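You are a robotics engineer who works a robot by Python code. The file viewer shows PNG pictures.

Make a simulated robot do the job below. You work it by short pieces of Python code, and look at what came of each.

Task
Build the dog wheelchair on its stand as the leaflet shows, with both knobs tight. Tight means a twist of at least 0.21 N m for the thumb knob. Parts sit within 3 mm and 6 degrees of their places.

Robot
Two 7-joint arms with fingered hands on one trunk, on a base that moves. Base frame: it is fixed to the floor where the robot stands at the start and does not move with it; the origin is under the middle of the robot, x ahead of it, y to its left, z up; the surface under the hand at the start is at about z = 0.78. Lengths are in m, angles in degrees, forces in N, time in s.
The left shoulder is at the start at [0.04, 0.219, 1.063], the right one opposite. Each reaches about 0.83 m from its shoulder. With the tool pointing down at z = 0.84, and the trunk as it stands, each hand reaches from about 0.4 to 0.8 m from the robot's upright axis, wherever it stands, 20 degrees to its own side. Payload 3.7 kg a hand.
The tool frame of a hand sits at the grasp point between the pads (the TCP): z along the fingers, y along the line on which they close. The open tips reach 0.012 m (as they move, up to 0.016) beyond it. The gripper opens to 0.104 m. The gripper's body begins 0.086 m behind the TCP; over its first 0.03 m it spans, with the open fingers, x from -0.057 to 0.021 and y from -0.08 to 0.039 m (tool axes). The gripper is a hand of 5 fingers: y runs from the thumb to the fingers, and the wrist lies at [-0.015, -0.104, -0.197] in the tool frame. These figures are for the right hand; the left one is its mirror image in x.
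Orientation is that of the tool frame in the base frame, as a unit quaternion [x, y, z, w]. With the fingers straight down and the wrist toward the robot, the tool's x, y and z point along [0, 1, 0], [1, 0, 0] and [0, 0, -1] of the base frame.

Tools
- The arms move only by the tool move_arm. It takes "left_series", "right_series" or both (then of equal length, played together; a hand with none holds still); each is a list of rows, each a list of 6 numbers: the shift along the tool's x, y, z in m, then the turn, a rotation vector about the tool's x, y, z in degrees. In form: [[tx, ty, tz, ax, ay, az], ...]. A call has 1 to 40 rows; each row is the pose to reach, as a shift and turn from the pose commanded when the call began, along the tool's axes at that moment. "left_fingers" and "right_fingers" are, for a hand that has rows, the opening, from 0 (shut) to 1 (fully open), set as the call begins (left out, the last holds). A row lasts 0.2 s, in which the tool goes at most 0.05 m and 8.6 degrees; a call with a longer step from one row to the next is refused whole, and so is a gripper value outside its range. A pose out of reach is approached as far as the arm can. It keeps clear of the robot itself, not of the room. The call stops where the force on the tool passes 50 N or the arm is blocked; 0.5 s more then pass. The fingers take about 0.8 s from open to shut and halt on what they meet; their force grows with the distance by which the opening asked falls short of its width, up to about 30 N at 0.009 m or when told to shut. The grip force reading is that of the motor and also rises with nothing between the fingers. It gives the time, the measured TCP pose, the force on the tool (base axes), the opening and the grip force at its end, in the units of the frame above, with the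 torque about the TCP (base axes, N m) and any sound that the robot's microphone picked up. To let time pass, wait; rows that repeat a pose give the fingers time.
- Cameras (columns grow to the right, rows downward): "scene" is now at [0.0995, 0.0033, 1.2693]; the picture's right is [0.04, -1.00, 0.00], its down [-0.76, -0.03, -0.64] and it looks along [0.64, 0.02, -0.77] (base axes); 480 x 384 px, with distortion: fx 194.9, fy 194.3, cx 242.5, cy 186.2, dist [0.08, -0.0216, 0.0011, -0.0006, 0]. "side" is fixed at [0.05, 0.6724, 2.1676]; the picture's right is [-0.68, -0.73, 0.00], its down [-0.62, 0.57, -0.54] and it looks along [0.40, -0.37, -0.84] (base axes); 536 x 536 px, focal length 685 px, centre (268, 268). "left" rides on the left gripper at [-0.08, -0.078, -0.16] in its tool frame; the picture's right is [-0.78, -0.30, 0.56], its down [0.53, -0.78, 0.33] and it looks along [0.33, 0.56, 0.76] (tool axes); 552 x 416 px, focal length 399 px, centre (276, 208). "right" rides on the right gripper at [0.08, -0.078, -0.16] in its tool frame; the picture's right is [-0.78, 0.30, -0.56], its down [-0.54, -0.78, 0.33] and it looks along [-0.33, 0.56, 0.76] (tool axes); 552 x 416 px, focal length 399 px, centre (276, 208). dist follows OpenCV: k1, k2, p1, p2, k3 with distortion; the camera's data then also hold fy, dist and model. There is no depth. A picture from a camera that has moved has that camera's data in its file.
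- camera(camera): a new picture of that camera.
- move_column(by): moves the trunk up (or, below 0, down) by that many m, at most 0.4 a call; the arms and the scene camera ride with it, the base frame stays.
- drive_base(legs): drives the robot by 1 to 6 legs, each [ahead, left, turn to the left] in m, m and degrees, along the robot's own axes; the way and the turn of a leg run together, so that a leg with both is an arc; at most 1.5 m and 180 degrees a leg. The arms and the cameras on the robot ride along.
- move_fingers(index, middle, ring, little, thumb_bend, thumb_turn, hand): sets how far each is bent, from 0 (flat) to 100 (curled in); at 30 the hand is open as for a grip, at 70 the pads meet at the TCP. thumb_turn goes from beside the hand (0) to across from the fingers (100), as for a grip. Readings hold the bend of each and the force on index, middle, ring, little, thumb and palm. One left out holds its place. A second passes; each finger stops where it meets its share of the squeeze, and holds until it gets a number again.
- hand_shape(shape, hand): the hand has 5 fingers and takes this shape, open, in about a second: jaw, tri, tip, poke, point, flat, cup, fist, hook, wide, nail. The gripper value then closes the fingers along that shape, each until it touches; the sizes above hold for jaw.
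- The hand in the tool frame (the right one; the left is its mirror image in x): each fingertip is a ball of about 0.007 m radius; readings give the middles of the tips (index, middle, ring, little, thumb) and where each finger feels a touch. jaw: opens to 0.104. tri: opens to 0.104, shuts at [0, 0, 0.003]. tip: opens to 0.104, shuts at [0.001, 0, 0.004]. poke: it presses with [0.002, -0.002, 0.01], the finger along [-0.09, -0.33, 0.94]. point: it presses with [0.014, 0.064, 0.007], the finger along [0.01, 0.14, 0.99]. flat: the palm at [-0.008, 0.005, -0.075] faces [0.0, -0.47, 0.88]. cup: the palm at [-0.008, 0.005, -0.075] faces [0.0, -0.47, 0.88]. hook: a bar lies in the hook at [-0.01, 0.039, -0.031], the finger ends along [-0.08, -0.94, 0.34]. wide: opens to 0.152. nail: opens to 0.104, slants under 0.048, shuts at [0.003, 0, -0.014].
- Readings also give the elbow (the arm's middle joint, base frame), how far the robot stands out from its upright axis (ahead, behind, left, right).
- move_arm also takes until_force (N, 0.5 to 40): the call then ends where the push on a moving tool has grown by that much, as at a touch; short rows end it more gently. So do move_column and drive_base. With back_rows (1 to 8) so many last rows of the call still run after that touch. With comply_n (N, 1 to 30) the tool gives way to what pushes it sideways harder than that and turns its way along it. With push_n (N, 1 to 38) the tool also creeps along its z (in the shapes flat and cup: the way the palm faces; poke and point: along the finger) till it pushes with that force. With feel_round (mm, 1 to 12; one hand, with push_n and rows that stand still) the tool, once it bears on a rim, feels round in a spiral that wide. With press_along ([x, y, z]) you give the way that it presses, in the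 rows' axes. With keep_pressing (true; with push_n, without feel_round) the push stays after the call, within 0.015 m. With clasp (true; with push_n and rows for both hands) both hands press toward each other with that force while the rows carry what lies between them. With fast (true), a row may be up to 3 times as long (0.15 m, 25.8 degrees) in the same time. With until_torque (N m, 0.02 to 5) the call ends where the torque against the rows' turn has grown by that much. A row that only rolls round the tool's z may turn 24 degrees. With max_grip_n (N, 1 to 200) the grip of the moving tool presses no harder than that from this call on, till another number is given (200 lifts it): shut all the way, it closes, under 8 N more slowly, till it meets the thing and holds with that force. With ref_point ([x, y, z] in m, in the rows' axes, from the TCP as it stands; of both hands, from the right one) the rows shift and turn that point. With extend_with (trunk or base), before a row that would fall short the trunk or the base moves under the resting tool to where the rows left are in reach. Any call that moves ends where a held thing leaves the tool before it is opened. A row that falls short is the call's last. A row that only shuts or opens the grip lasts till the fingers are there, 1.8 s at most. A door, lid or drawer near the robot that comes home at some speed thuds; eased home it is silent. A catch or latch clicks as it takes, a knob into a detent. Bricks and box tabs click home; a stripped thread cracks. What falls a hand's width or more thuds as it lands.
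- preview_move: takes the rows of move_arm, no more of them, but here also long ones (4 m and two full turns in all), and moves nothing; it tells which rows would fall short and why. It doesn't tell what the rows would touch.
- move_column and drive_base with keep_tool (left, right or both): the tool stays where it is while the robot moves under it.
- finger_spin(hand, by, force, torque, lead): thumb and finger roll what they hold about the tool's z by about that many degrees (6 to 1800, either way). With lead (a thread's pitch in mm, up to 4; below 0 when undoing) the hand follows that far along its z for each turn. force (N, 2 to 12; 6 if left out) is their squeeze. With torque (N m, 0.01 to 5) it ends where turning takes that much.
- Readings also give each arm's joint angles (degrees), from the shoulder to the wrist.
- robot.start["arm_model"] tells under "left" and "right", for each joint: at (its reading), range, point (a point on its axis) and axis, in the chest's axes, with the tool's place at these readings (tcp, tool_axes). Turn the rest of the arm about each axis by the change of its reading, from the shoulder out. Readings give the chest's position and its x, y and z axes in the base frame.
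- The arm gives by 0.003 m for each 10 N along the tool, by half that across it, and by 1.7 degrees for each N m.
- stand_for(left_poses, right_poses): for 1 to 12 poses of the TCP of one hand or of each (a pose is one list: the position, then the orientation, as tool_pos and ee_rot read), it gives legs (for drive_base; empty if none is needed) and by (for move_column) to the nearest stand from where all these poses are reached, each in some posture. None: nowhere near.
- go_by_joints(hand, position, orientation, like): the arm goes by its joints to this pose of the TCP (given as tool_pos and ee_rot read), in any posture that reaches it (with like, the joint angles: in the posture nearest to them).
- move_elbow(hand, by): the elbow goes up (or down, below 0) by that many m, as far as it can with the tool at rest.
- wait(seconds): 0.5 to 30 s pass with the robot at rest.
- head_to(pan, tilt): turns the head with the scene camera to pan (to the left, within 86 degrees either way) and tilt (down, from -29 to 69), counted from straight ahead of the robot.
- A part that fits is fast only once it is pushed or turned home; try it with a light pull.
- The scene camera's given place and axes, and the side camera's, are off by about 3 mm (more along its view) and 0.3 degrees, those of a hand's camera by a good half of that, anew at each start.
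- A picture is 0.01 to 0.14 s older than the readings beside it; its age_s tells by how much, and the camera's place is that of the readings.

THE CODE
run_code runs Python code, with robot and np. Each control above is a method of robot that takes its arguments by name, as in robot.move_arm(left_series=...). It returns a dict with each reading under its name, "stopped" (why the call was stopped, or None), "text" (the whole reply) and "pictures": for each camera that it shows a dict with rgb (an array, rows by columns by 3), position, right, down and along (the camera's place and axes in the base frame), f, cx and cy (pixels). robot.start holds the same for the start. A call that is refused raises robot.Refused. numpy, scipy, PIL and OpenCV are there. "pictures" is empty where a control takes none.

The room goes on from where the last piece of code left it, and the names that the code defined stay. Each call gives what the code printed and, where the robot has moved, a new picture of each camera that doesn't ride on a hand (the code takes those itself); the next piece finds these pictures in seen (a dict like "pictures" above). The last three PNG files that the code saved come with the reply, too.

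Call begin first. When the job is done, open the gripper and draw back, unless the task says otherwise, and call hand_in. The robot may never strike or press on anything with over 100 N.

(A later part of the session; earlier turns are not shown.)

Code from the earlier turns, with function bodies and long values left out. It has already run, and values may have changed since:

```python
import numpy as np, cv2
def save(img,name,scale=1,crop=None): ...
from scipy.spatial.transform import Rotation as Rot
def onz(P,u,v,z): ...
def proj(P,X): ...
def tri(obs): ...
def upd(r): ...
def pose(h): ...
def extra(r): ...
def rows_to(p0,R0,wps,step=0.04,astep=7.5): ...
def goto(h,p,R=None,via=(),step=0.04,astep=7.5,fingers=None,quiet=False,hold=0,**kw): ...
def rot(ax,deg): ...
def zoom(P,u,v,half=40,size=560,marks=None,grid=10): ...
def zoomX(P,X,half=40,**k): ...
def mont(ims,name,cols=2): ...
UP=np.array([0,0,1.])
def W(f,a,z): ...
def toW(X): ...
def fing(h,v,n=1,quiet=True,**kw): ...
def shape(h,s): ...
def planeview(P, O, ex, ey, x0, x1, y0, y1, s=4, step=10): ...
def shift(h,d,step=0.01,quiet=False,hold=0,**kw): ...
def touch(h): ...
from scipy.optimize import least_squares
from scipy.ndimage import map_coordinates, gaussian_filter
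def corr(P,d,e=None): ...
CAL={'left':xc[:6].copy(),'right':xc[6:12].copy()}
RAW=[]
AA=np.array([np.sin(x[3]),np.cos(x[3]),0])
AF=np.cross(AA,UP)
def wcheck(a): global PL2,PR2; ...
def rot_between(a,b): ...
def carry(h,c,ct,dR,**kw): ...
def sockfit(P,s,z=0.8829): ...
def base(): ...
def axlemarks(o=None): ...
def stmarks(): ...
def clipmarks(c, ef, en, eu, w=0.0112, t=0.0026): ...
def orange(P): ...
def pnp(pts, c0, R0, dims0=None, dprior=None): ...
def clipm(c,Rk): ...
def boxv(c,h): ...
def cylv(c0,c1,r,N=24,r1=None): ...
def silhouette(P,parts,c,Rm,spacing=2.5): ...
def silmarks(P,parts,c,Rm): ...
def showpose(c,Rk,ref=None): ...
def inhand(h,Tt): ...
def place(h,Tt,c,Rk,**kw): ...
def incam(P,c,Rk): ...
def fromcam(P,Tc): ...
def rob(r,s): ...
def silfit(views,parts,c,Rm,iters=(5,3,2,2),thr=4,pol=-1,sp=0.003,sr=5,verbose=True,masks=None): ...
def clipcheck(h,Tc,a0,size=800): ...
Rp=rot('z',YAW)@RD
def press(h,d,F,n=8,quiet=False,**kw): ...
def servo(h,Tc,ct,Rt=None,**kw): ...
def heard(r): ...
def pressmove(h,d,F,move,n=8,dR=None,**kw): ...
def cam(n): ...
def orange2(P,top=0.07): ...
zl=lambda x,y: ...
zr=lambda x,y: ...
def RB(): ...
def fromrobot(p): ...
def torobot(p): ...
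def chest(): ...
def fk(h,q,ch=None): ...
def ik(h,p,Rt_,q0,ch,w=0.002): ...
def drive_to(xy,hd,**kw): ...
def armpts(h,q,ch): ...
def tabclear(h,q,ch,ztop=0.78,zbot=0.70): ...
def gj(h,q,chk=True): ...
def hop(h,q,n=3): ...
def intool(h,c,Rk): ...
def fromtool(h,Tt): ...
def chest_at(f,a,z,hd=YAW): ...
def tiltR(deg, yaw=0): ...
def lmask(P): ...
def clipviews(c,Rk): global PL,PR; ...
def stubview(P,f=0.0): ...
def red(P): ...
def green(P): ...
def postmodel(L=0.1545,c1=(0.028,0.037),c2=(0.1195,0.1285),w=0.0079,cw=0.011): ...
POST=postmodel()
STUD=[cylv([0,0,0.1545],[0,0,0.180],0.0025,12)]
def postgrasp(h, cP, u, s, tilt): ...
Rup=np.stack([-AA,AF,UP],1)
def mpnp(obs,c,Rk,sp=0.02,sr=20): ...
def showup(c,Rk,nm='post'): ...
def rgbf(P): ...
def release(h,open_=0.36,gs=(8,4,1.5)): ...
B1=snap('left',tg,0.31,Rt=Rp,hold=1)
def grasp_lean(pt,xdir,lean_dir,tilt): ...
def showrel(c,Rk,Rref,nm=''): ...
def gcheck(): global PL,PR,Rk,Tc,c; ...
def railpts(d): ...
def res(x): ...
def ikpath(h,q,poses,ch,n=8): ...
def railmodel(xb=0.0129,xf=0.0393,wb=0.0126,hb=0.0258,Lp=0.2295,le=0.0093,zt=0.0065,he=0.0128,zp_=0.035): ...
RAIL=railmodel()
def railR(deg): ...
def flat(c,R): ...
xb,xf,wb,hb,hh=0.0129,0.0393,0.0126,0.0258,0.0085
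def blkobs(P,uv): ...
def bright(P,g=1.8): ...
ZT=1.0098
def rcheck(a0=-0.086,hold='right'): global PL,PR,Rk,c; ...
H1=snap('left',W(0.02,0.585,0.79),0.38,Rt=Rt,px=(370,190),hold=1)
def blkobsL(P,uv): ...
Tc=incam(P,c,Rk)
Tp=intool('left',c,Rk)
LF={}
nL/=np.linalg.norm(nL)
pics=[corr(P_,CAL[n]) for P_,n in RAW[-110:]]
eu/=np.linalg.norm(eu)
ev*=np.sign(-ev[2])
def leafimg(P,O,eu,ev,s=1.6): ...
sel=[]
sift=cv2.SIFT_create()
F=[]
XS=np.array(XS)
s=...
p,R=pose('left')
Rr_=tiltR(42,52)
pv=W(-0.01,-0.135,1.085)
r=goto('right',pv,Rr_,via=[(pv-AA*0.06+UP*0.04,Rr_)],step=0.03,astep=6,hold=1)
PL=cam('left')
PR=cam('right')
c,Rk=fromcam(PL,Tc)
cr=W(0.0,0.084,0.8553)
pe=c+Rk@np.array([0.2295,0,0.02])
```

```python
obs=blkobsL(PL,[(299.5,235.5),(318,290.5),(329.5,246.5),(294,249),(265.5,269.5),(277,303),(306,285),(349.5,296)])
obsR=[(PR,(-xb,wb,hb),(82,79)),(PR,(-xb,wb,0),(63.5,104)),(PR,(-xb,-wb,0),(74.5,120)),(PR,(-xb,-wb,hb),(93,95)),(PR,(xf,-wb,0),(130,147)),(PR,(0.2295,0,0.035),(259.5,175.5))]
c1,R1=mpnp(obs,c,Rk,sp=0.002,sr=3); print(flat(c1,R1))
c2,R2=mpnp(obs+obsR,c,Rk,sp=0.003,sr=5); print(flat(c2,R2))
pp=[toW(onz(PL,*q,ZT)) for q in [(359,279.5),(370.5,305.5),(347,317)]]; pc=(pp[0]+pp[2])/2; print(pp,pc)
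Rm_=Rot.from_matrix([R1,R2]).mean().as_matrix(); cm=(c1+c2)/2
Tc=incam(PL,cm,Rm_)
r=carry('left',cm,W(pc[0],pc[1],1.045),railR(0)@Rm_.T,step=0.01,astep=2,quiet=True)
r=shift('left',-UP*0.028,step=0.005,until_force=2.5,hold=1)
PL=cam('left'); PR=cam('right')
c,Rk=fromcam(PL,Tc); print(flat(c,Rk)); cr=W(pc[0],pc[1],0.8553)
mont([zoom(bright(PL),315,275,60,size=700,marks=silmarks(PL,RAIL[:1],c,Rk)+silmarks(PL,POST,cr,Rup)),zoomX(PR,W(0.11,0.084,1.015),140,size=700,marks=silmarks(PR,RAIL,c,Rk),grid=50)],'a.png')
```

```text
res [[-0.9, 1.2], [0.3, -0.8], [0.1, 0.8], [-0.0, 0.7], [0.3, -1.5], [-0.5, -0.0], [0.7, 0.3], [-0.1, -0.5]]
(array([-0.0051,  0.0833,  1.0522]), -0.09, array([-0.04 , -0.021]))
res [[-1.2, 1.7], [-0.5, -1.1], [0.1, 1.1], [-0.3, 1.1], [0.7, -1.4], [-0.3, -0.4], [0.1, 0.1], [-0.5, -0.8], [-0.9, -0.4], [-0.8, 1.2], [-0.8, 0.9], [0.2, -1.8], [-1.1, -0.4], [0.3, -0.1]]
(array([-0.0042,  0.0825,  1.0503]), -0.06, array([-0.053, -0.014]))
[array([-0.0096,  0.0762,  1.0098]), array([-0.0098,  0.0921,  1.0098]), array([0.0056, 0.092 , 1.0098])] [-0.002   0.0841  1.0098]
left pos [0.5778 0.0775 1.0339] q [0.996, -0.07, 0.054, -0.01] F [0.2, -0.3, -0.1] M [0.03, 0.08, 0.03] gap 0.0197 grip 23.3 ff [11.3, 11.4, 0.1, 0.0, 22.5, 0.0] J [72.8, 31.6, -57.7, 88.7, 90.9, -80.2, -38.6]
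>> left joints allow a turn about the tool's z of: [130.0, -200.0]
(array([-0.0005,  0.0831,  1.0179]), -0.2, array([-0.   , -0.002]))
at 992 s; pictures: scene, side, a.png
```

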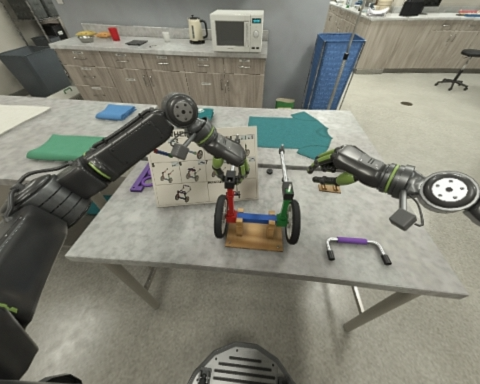

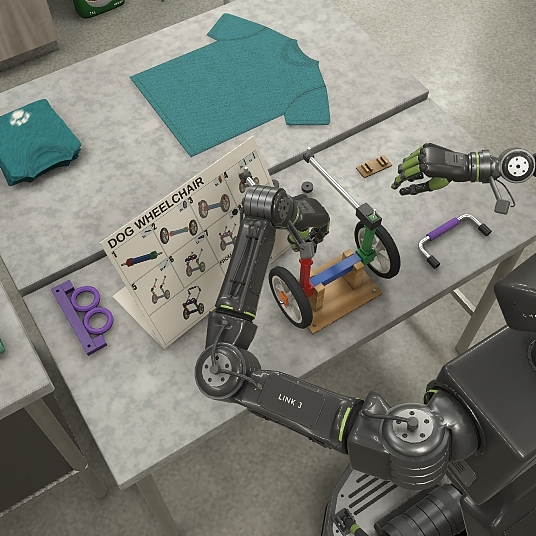

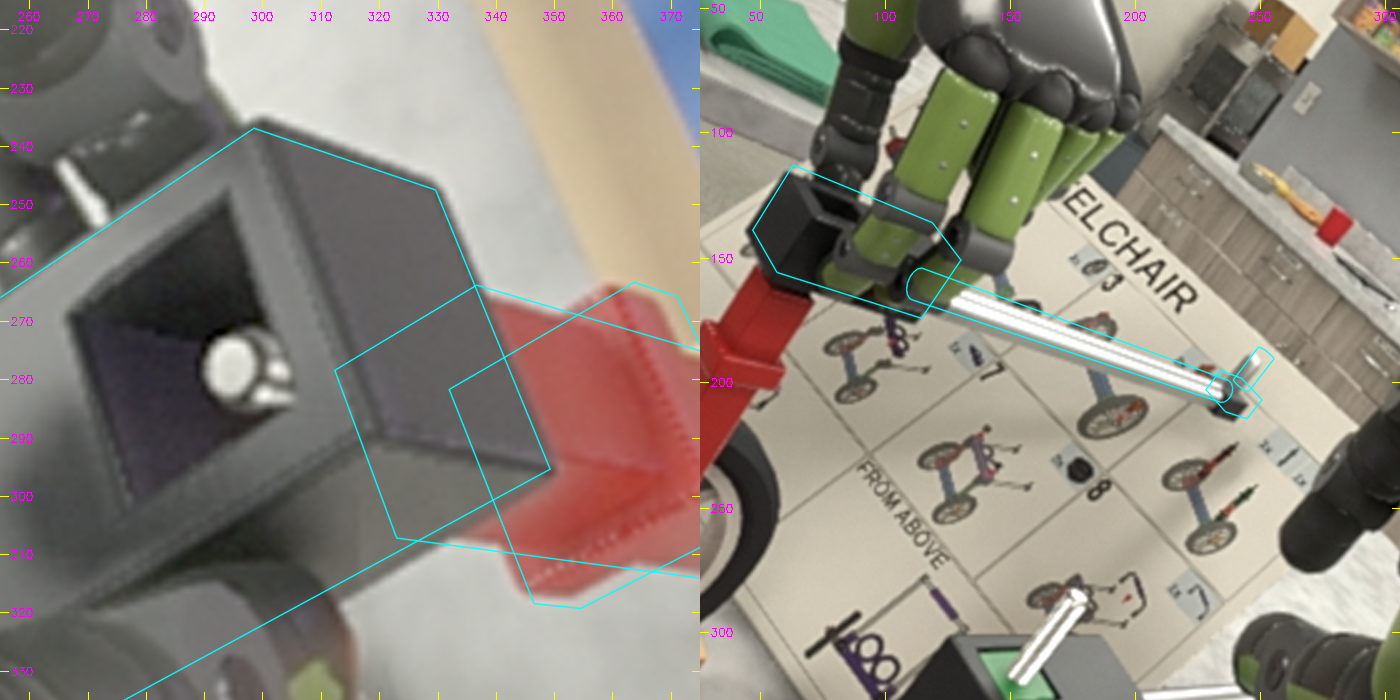

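```python
st=toW(onz(PL,294,278.5,1.0353)); pp=[toW(onz(PL,*q,0.9838)) for q in [(360.5,263.5),(344,317.5)]]; pc2=(pp[0]+pp[1])/2; pc3=toW(onz(PL,368,295.5,0.9838))+[0.0079,-0.0079,0]
print(st,pc2,pc3)
c1,R1=mpnp(blkobsL(PL,[(300,235),(319,290),(330,246.5),(294.5,249),(266,269),(277.5,302.5),(306.5,285),(350,295.5)]),c,Rk,sp=[0.002,0.002,0.0003],sr=0.5); print(flat(c1,R1))
d=(st+pc2+pc3)/3-toW(c1); print(d[:2])
r=shift('left',AF*d[0]+AA*d[1],quiet=True)
z0=pose('left')[0][2]
r=shift('left',-UP*0.014,step=0.002,until_force=3,hold=1); print(pose('left')[0][2]-z0)
rcheck(0.084,'left')
```

```text
[0.0008 0.0824 1.0353] [-0.0005  0.0832  0.9838] [0.0002 0.0818 0.9838]
res [[-0.8, 1.5], [-0.3, -0.7], [0.2, 0.6], [0.0, 0.5], [0.6, -1.3], [-0.2, 0.0], [0.7, -0.1], [-0.0, -0.5]]
(array([-0.0009,  0.0831,  1.018 ]), -0.21, array([ 0.   , -0.004]))
[ 0.0011 -0.0007]
left pos [0.5785 0.0771 1.0231] q [0.996, -0.071, 0.055, -0.01] F [0.0, 0.2, -1.0] M [0.01, 0.06, 0.01] gap 0.0196 grip 24.2 ff [11.3, 11.0, 0.0, 0.0, 22.6, 0.1] J [71.8, 31.5, -57.9, 88.5, 90.3, -79.5, -39.2]
STOPPED stopped in row 7 (left hand): the force on the tool changed by as much as was asked; the commanded pose now lies on the row's line, as far along as the tool got
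>> left joints allow a turn about the tool's z of: [130.0, -200.0] | stopped in row 7 (left hand): the force on the tool changed by as much as was asked; the commanded pose now lies on the row's line, as far along as the tool got
-0.010900000000000132
(array([0.0001, 0.0823, 1.0086]), -0.2, array([-0.001, -0.001]))
at 995 s; pictures: scene, side, a.png
```

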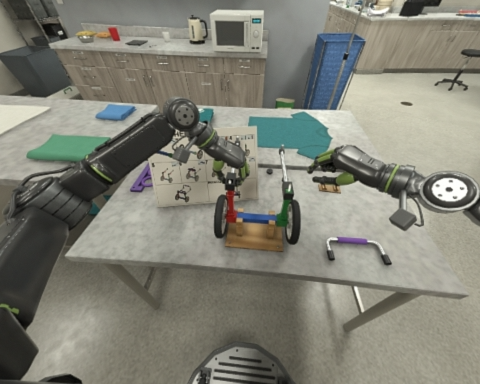

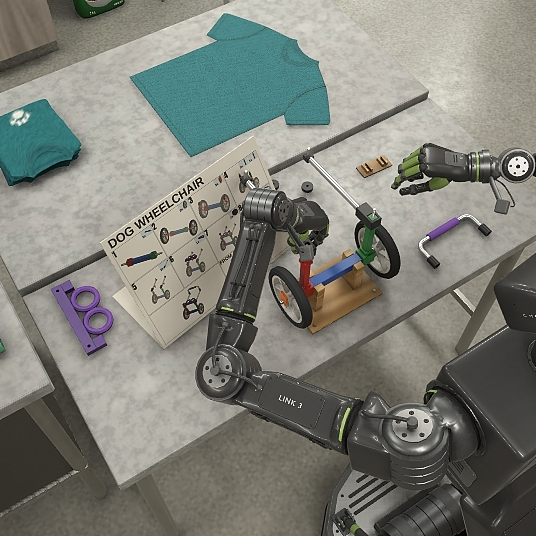

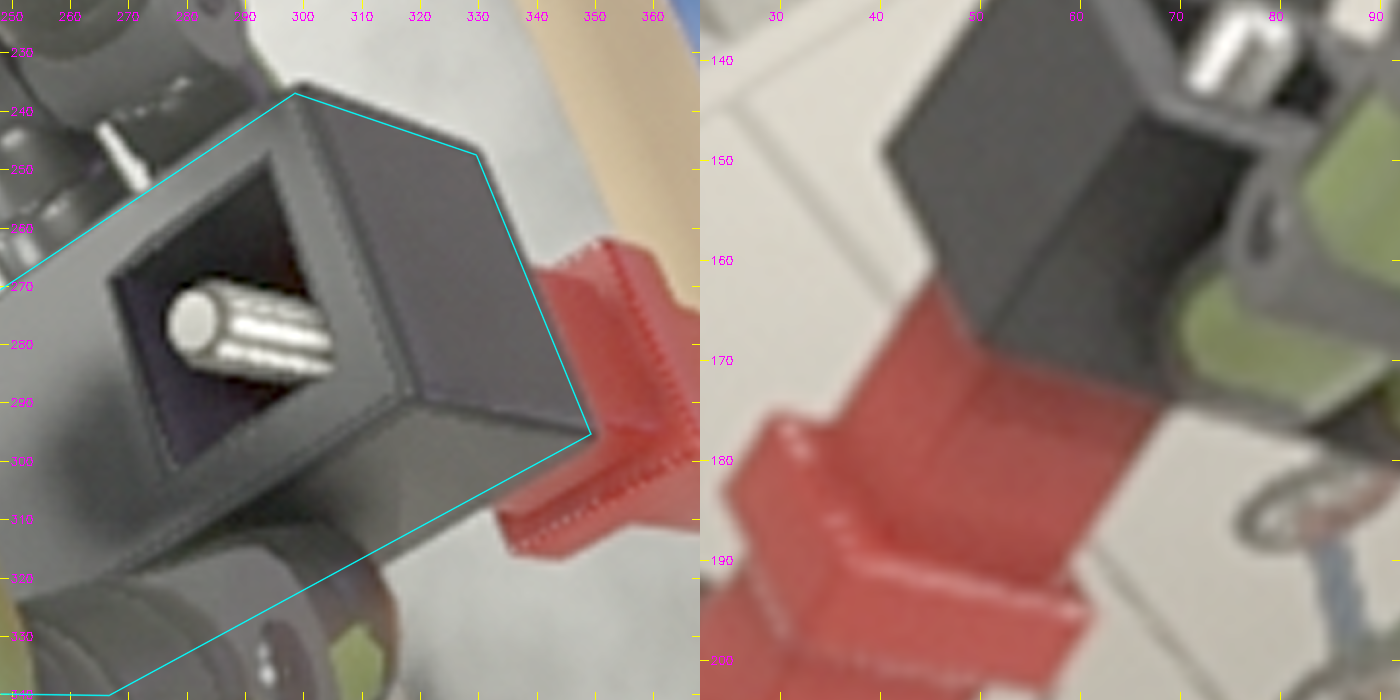

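```python
st=toW(onz(PL,281,277,1.0353)); pp=[toW(onz(PL,*q,0.9838)) for q in [(351.5,261),(335.5,316)]]; pc2=(pp[0]+pp[1])/2; pc3=toW(onz(PL,361,294,0.9838))+[0.0079,-0.0079,0]
print(st,pc2,pc3,toW(c1:=fromcam(PL,Tc)[0]))
cr=W(0.0,0.0825,0.8553)
cr2,Rr2=silfit([(PR,rgbf(PR))],POST,cr,Rup,sp=[0.002,0.0005,0.001],sr=[0.2,0.2,1],iters=(4,3,2),thr=8); showup(cr2,Rr2,'red by right')
cbk,Rbk=silfit([(PR,rgbf(PR))],RAIL[:1],c,Rk,sp=[0.002,0.0005,0.001],sr=0.5,iters=(4,3,2),thr=8); print(flat(cbk,Rbk))
save(zoomX(bright(PR,1.4),W(0,0.084,1.01),35,size=800,marks=silmarks(PR,POST+STUD,cr2,Rr2)+silmarks(PR,RAIL[:1],cbk,Rbk)),'a.png')
```

```text
[0.0018 0.082  1.0353] [0.0002 0.0823 0.9838] [0.0002 0.0815 0.9838] [0.0001 0.0823 1.0086]
sil n [80] med 0.44
red by right [-0.0021  0.0823  0.8554] [ 0.    0.07 -0.44]
sil n [56] med 0.38
(array([-0.0014,  0.0818,  1.0064]), -0.27, array([-0.003,  0.001]))
at 995 s; pictures: a.png
```

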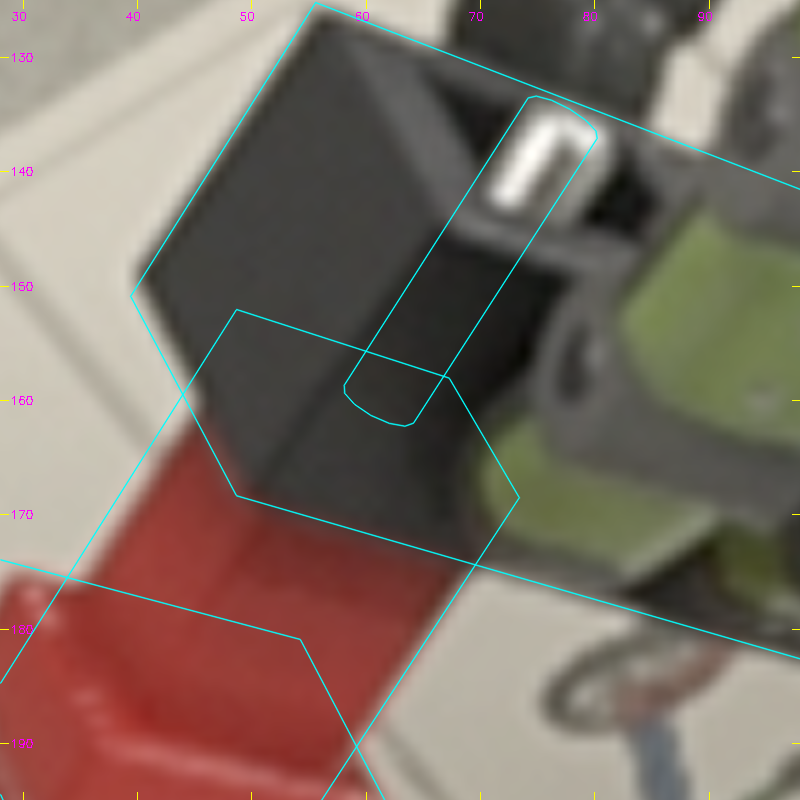

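```python
r=shift('left',AF*0.001-AA*0.0003,quiet=True); print(r['left_force'])
z0=pose('left')[0][2]
r=shift('left',-UP*0.008,step=0.002,until_force=4,hold=1); print(pose('left')[0][2]-z0)
rcheck(0.084,'left')
```

```text
[-0.7, 0.9, 0.0]
left pos [0.5806 0.0771 1.0172] q [0.996, -0.071, 0.053, -0.009] F [-0.1, -0.2, 1.4] M [0.01, 0.06, 0.0] gap 0.0196 grip 23.4 ff [11.8, 10.1, 0.0, 0.0, 22.2, 0.1] J [71.1, 31.5, -58.1, 88.0, 90.0, -78.9, -40.0]
>> left joints allow a turn about the tool's z of: [130.0, -200.0]
-0.007399999999999851
(array([0.0027, 0.0827, 1.0008]), -0.22, array([-0.002, -0.003]))
at 997 s; pictures: scene, side, a.png
```

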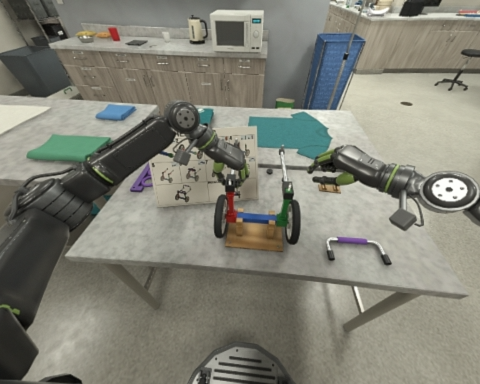

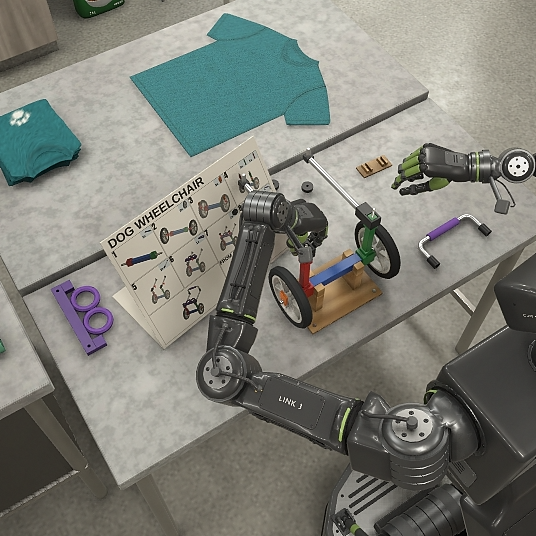

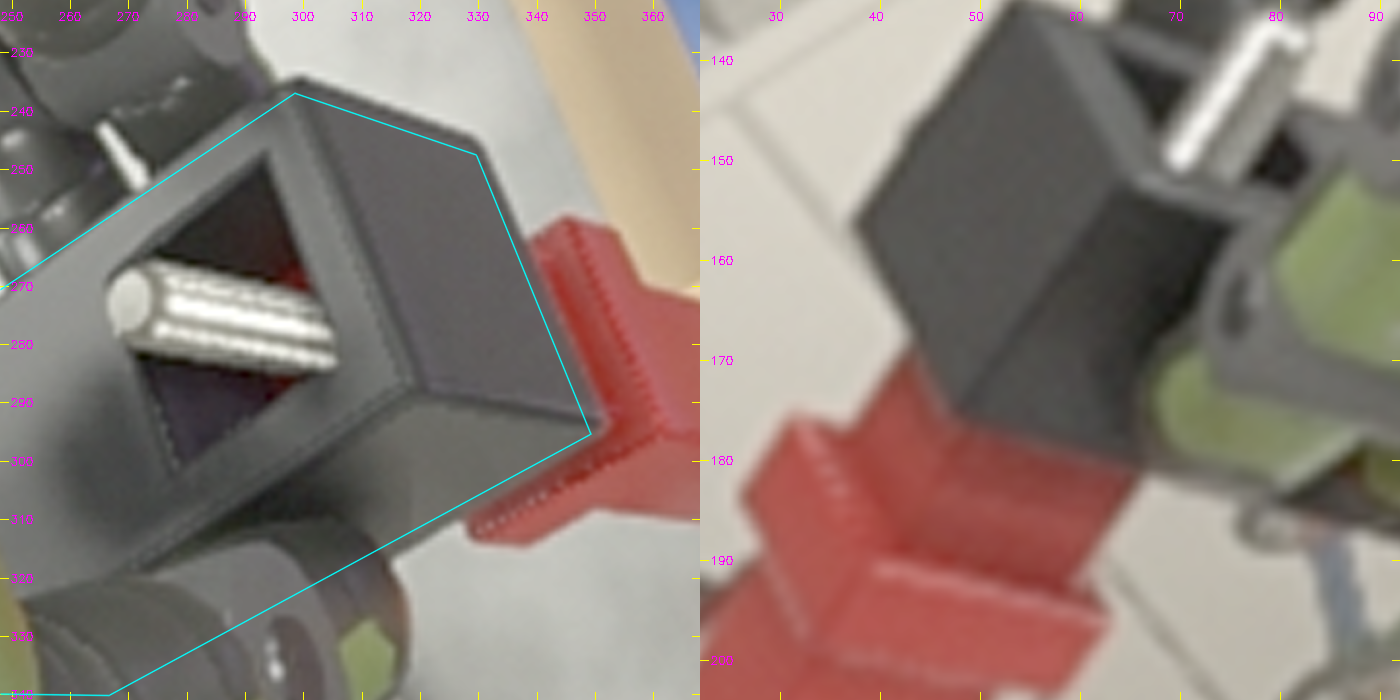

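```python
z0=pose('left')[0][2]
r=shift('left',-UP*0.021-AF*0.001,step=0.003,until_force=9,hold=1); print(pose('left')[0][2]-z0,heard(r)); touch('left')
rcheck(0.084,'left')
```

```text
left pos [0.5797 0.0792 1.0027] q [0.996, -0.071, 0.055, -0.006] F [-0.6, -0.5, 2.8] M [-0.04, 0.06, 0.01] gap 0.0198 grip 24.3 ff [11.8, 11.4, 0.0, 0.0, 23.2, 0.0] J [69.1, 31.9, -58.2, 88.6, 89.0, -77.4, -40.6]
STOPPED stopped in row 9 (left hand): the force on the tool changed by as much as was asked; the commanded pose now lies on the row's line, as far along as the tool got
>> left joints allow a turn about the tool's z of: [130.0, -200.0] | stopped in row 9 (left hand): the force on the tool changed by as much as was asked; the commanded pose now lies on the row's line, as far along as the tool got
-0.01450000000000018 []
['left_touch: [[-0.0092, 0.0113, 0.0039], [0.0073, 0.0114, 0.0047], -, -, [-0.0017, -0.0156, 0.0021]]'] [[-9.4, 16.3, 4.3], [8.3, 17.2, 3.8], [25.5, -4.9, -65.9], [37.2, -5.3, -70.0], [-1.6, -19.9, 2.9]]
(array([0.0006, 0.0827, 0.9859]), -0.12, array([ 0.002, -0.008]))
at 999 s; pictures: scene, side, a.png
```

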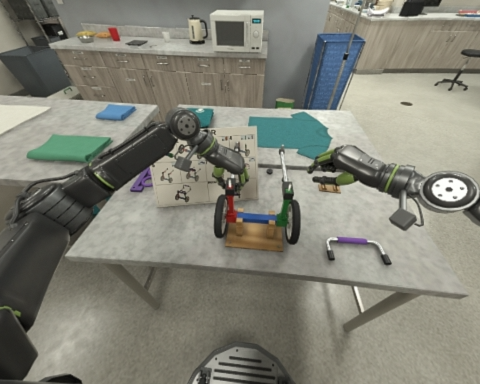

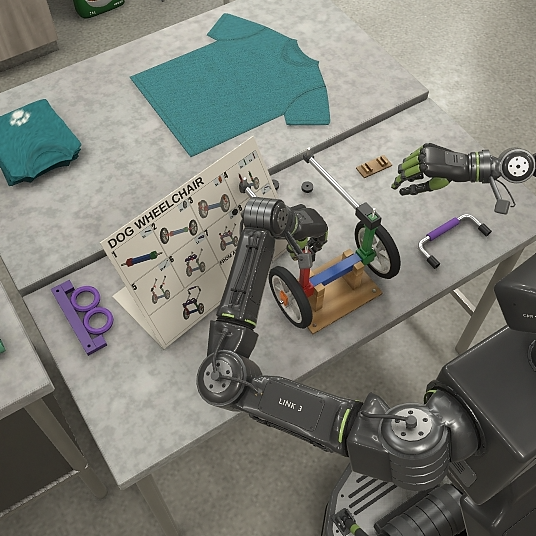

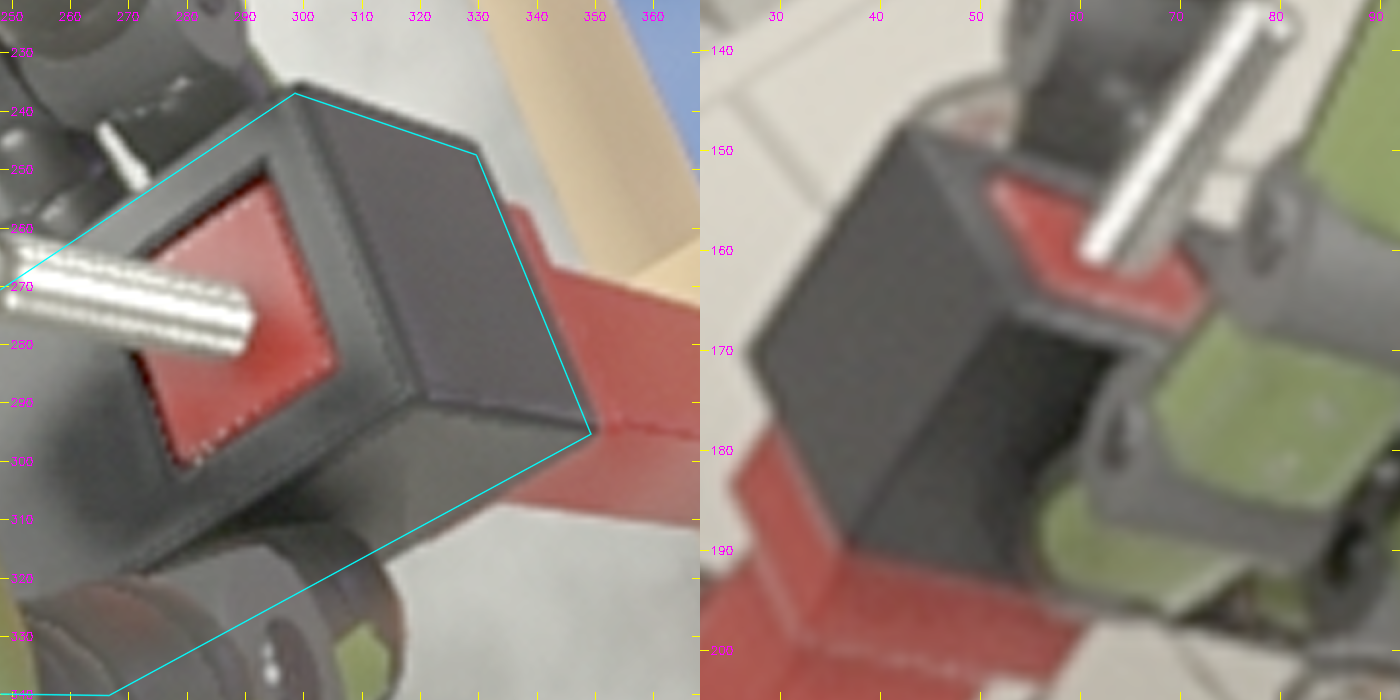

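```python
r=release('left',0.42,gs=(12,6,2))
PR=cam('right')
r=shift('left',UP*0.07,step=0.012,max_grip_n=200); print(heard(r))
PL=cam('left'); PR=cam('right')
c=W(0,0.083,0.984); Rk=railR(0)
mont([zoomX(bright(PL,1.3),c+AF*0.02,100,size=700,marks=silmarks(PL,RAIL,c,Rk)),zoomX(PR,W(0.11,0.084,1.0),150,size=700,marks=silmarks(PR,RAIL,c,Rk),grid=50)],'a.png')
```

```text
12 [-0.3, 0.2, 1.8] [6.9, 6.7, 0.0, 0.1, 13.9, 0.0] []
6 [0.4, 0.3, 2.1] [3.1, 3.7, 0.0, 0.0, 6.7, 0.0] []
2 [0.8, 0.4, 1.2] [1.4, 1.7, 0.0, 0.0, 3.0, 0.0] []
open [0.1, 0.2, -0.1] [0.0, 0.1, 0.0, 0.0, 0.0, 0.0] []
left pos [0.5782 0.0774 1.0712] q [0.996, -0.069, 0.055, -0.007] F [-1.1, 0.0, 1.0] M [-0.01, -0.02, -0.01] gap 0.0432 grip 0.1 ff [0.1, 0.0, 0.1, 0.0, 0.0, 0.0] J [76.2, 30.4, -55.4, 87.3, 92.4, -84.0, -37.2]
>> left joints allow a turn about the tool's z of: [120.0, -210.0]
[]
at 1005 s; pictures: scene, side, a.png
```

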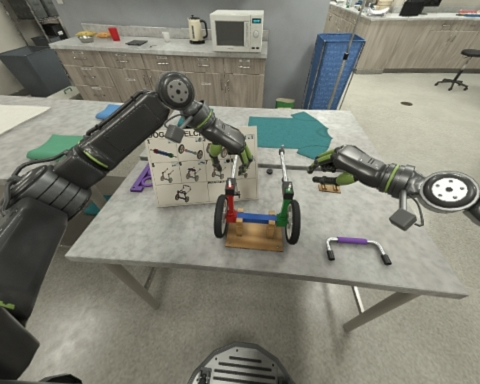

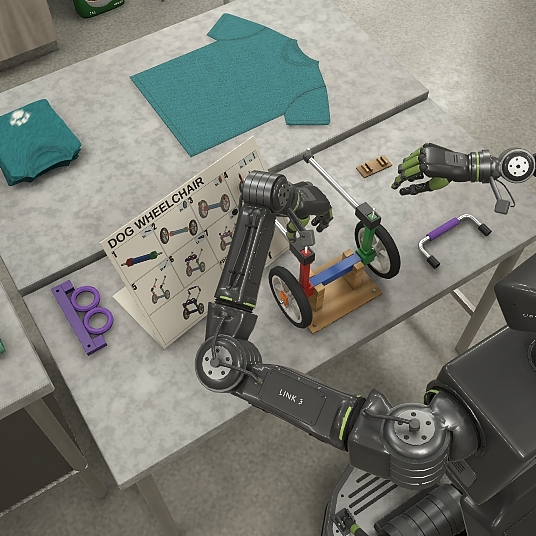

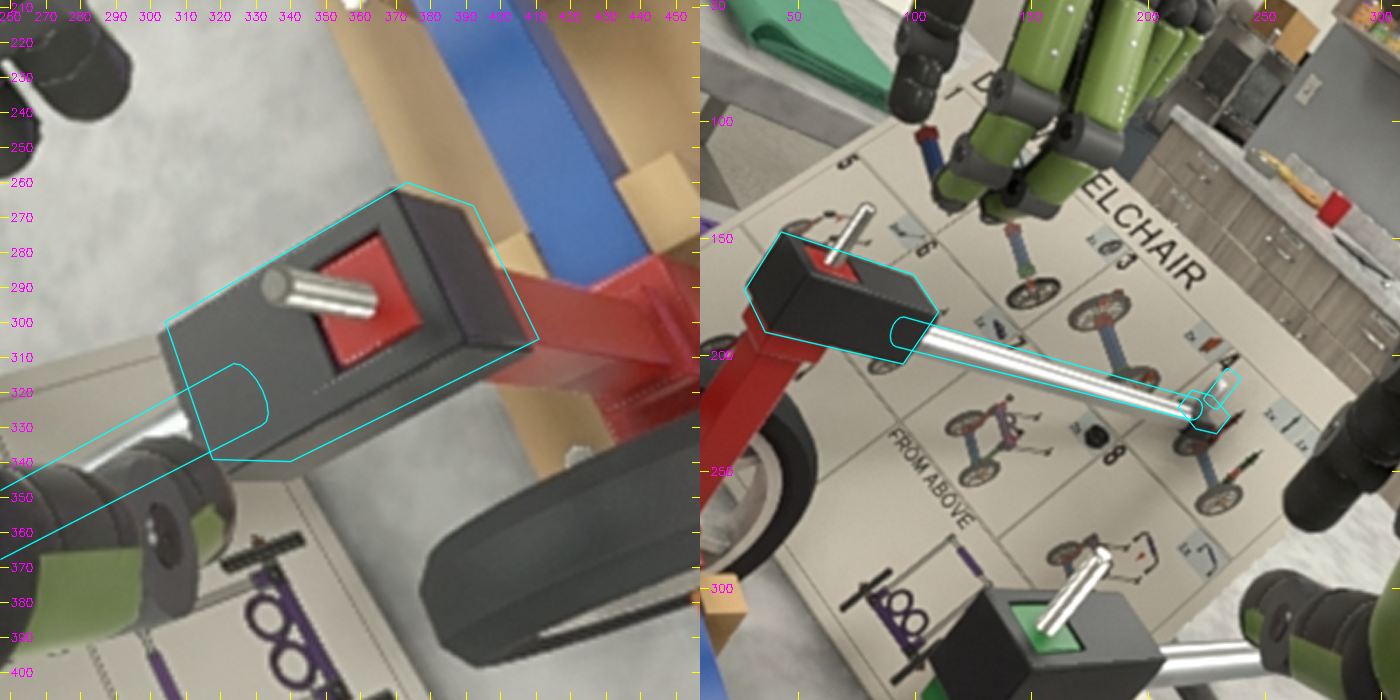

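```python
mont([zoom(bright(H1,1.3),282,60,62,size=800),zoom(bright(B1,1.3),290,50,62,size=800)],'a.png')
mont([planeview(A,W(0,0,0.795),AF,-AA,150,390,-600,-450,s=5,step=10) for A in (H1,B1)],'b.png',1)
```

```text
at 1005 s; pictures: a.png, b.png
```

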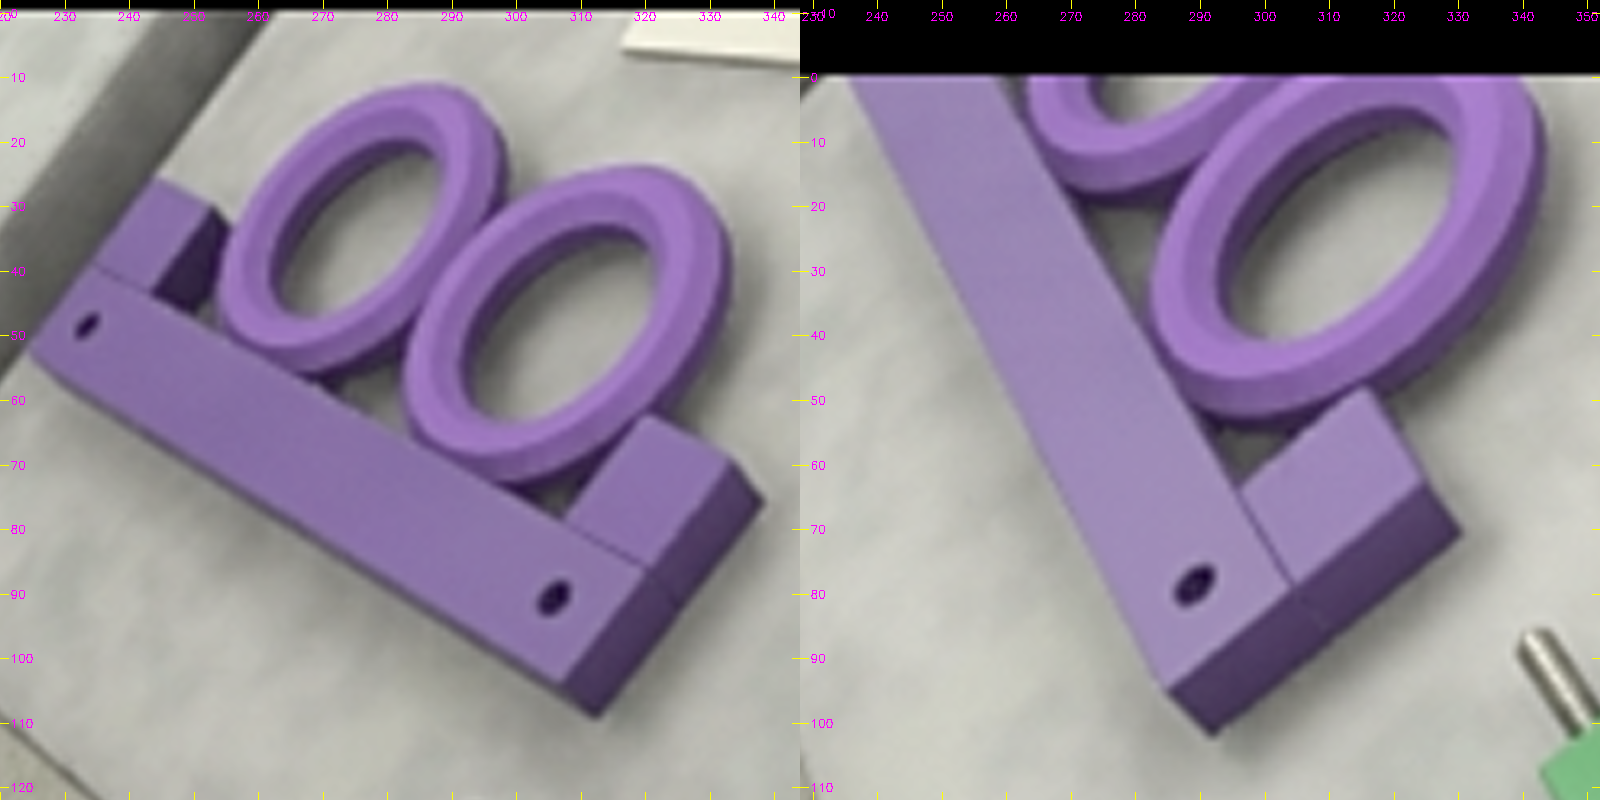

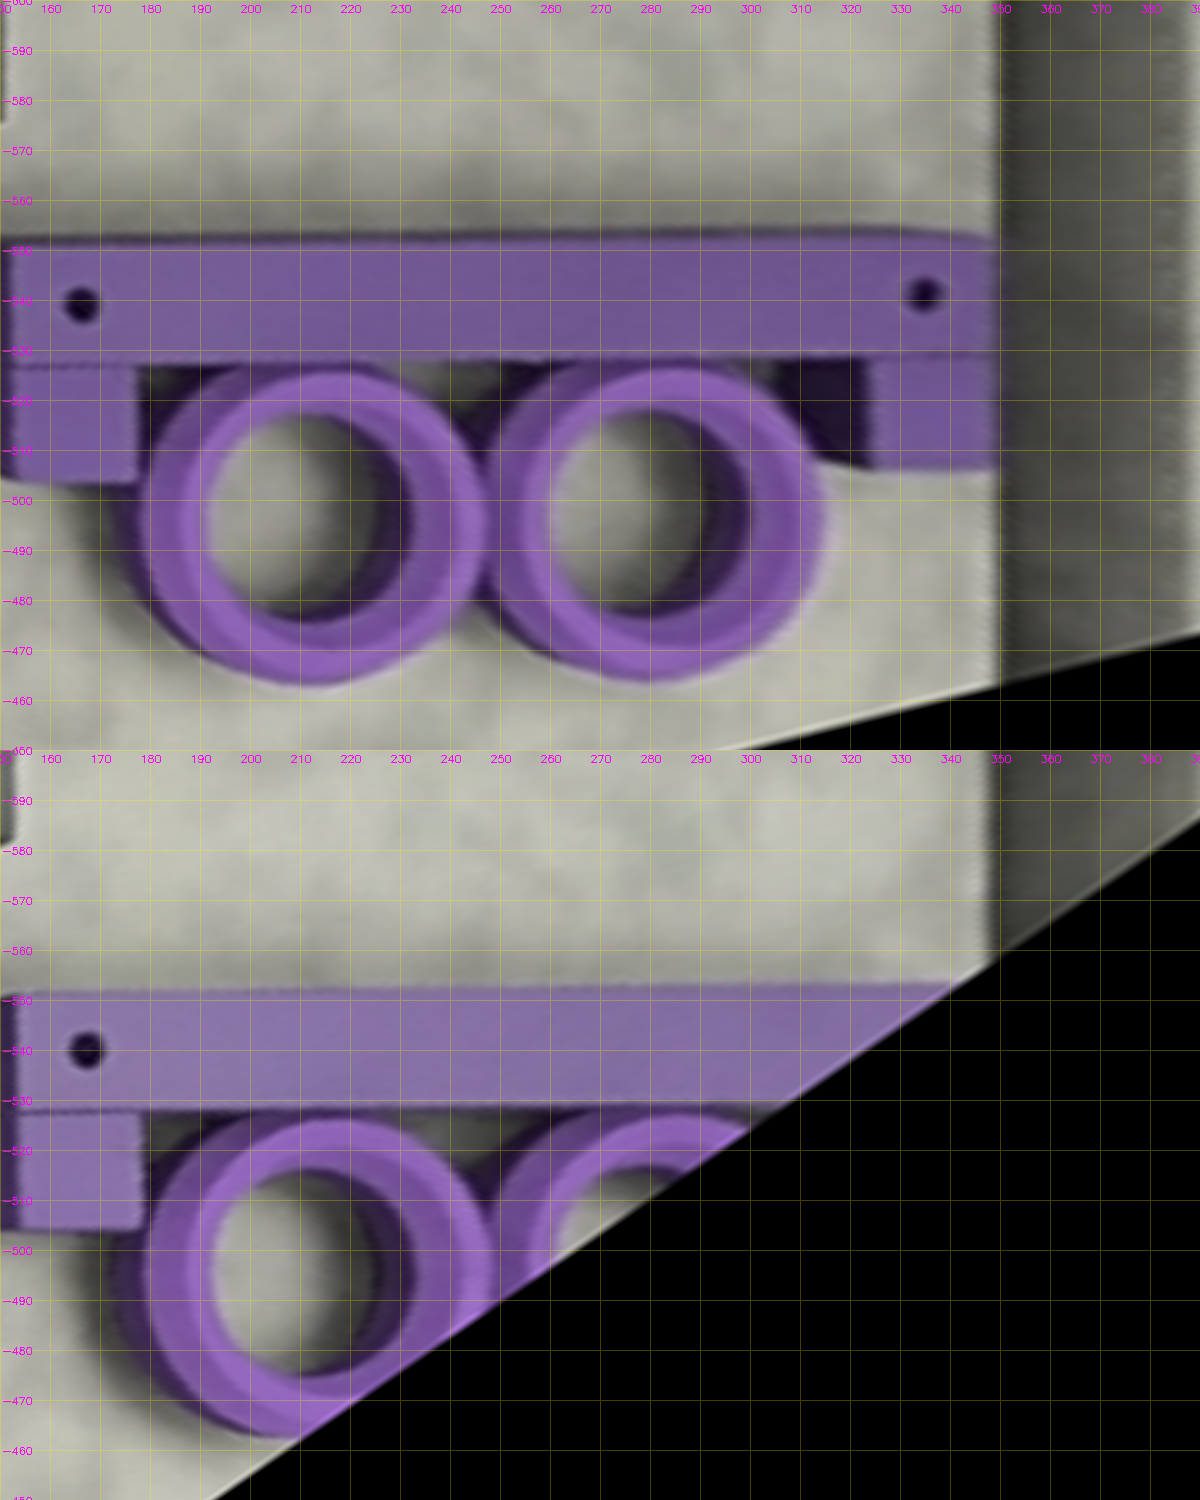

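```python
PC=robot.camera(camera='scene')['pictures']['scene']; print('base front',torobot(onz(PC,238,340,0.2)),torobot(onz(PC,238,340,0.1)))
p,R=pose('right')
r=goto('right',W(-0.12,-0.42,1.25),tiltR(55,25),via=[(p+UP*0.04-AA*0.04,R)],step=0.03,astep=6); print(toW(r['right_elbow']))
p,R=pose('left')
r=goto('left',W(-0.10,0.28,1.14),rot('z',-75)@Rp,via=[(p+UP*0.05,R)],step=0.03,astep=6); print(toW(r['left_elbow']))
r=drive_to(W(-0.50,0.27,0)[:2],base()[2]); print(toW(pose('left')[0]),toW(pose('right')[0]))
r=upd(robot.move_column(by=-0.09)); print(r['chest position'])
r=drive_to(W(-0.355,0.27,0)[:2],base()[2]); print(toW(pose('left')[0]),toW(pose('right')[0]),toW(r['left_elbow']),toW(r['right_elbow']))
```

```text
base front [0.268  0.0414 0.2   ] [0.2812 0.0445 0.1   ]
right pos [ 0.3583 -0.3908  1.251 ] q [0.54, 0.702, 0.367, 0.283] F [0.0, -0.1, -0.5] M [0.01, 0.0, 0.0] gap 0.0096 grip 0.0 ff [0.0, 0.0, 0.1, 0.0, 0.1, 0.0] J [107.5, 118.3, -84.3, 117.8, 146.3, -31.8, -48.3]
>> right joints allow a turn about the tool's z of: [60.0, -170.0]
[-0.5884 -0.5025  1.1694]
left pos [0.5052 0.2951 1.1405] q [0.999, 0.042, 0.0, -0.001] F [-0.1, -0.6, -0.5] M [0.01, 0.0, 0.01] gap 0.0432 grip 0.1 ff [0.1, 0.0, 0.1, 0.0, 0.0, 0.0] J [73.7, 65.7, -41.6, 103.1, 113.7, -93.9, -32.7]
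>> left joints allow a turn about the tool's z of: [130.0, -210.0]
[-0.3244  0.5077  1.1757]
base [0.1071, 0.3556, -9.9] [-0.5016  0.2712  0.    ] [0.471, 0.317, 0.578, 0.591] None
[-0.0947  0.5526  1.1421] [-0.1164 -0.1475  1.2507]
[0.1121, 0.3557, 1.11]
base [0.2533, 0.3298, -10.0] [-0.3531  0.2716  0.    ] [0.472, 0.375, 0.577, 0.592] None
[0.0501 0.551  1.0499] [ 0.0288 -0.1499  1.161 ] [-0.1726  0.7757  1.0864] [-0.4383 -0.2366  1.075 ]
at 1016 s; pictures: scene, side
```

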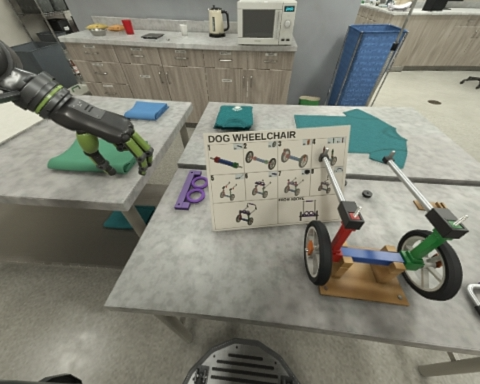

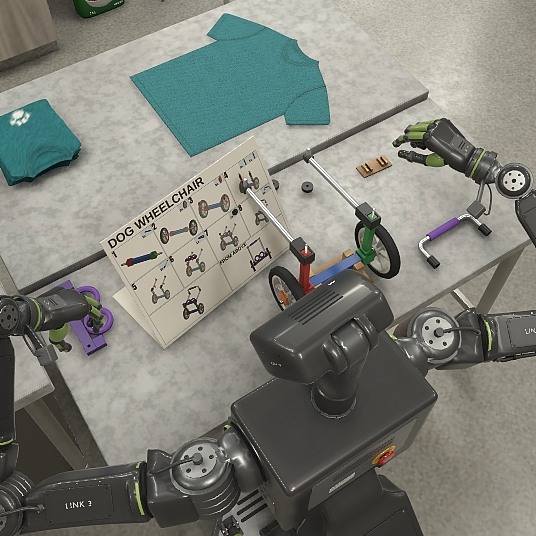

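```python
r=shape('left','tip'); r=fing('left',0.30)
Rg=rot('z',-90)@Rp
p0,R0=pose('left'); print(robot.preview_move(left_series=rows_to(p0,R0,[(W(0.252,0.541,0.97),Rg),(W(0.252,0.541,0.79),Rg)],0.03,6))['text'][:300])
r=goto('left',W(0.22,0.555,0.96),rot('z',-65)@Rp,step=0.025,hold=1); S1=cam('left')
r=goto('left',W(0.252,0.541,0.87),Rg,via=[(W(0.252,0.541,0.95),Rg)],step=0.015,hold=1); S2=cam('left'); print(toW(r['left_elbow']))
save(S1,'a.png',2); save(S2,'b.png',2)
```

```text
left hand would fall short: row 14 (row 14: joint 4 at its end (1 is at the shoulder); short by 0.01 m and 0.0 degrees; the last pose is in reach with the trunk moved by -0.05 m; with extend_with the robot looks for a place from which the rows are in reach)
left fingertips at the last pose, as now b
left pos [0.8672 0.5077 0.9592] q [0.991, 0.131, 0.001, -0.003] F [-0.2, -0.5, 0.2] M [0.01, -0.01, 0.0] gap 0.0316 grip 0.1 ff [0.1, 0.1, 0.1, 0.0, 0.0, 0.0] J [73.8, 44.0, -48.8, 66.8, 93.9, -86.8, -46.6]
>> left joints allow a turn about the tool's z of: [40.0, -200.0]
left pos [0.897  0.4893 0.8706] q [0.996, -0.092, -0.001, 0.0] F [0.4, -0.1, 0.5] M [0.01, 0.03, 0.01] gap 0.0316 grip 0.1 ff [0.0, 0.0, 0.0, 0.0, 0.0, 0.0] J [78.0, 24.2, -51.2, 25.0, 91.9, -95.6, -91.7]
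>> left joints allow a turn about the tool's z of: [0.0, -210.0]
[-0.0207  0.607   1.062 ]
at 1025 s; pictures: scene, side, a.png, b.png
```

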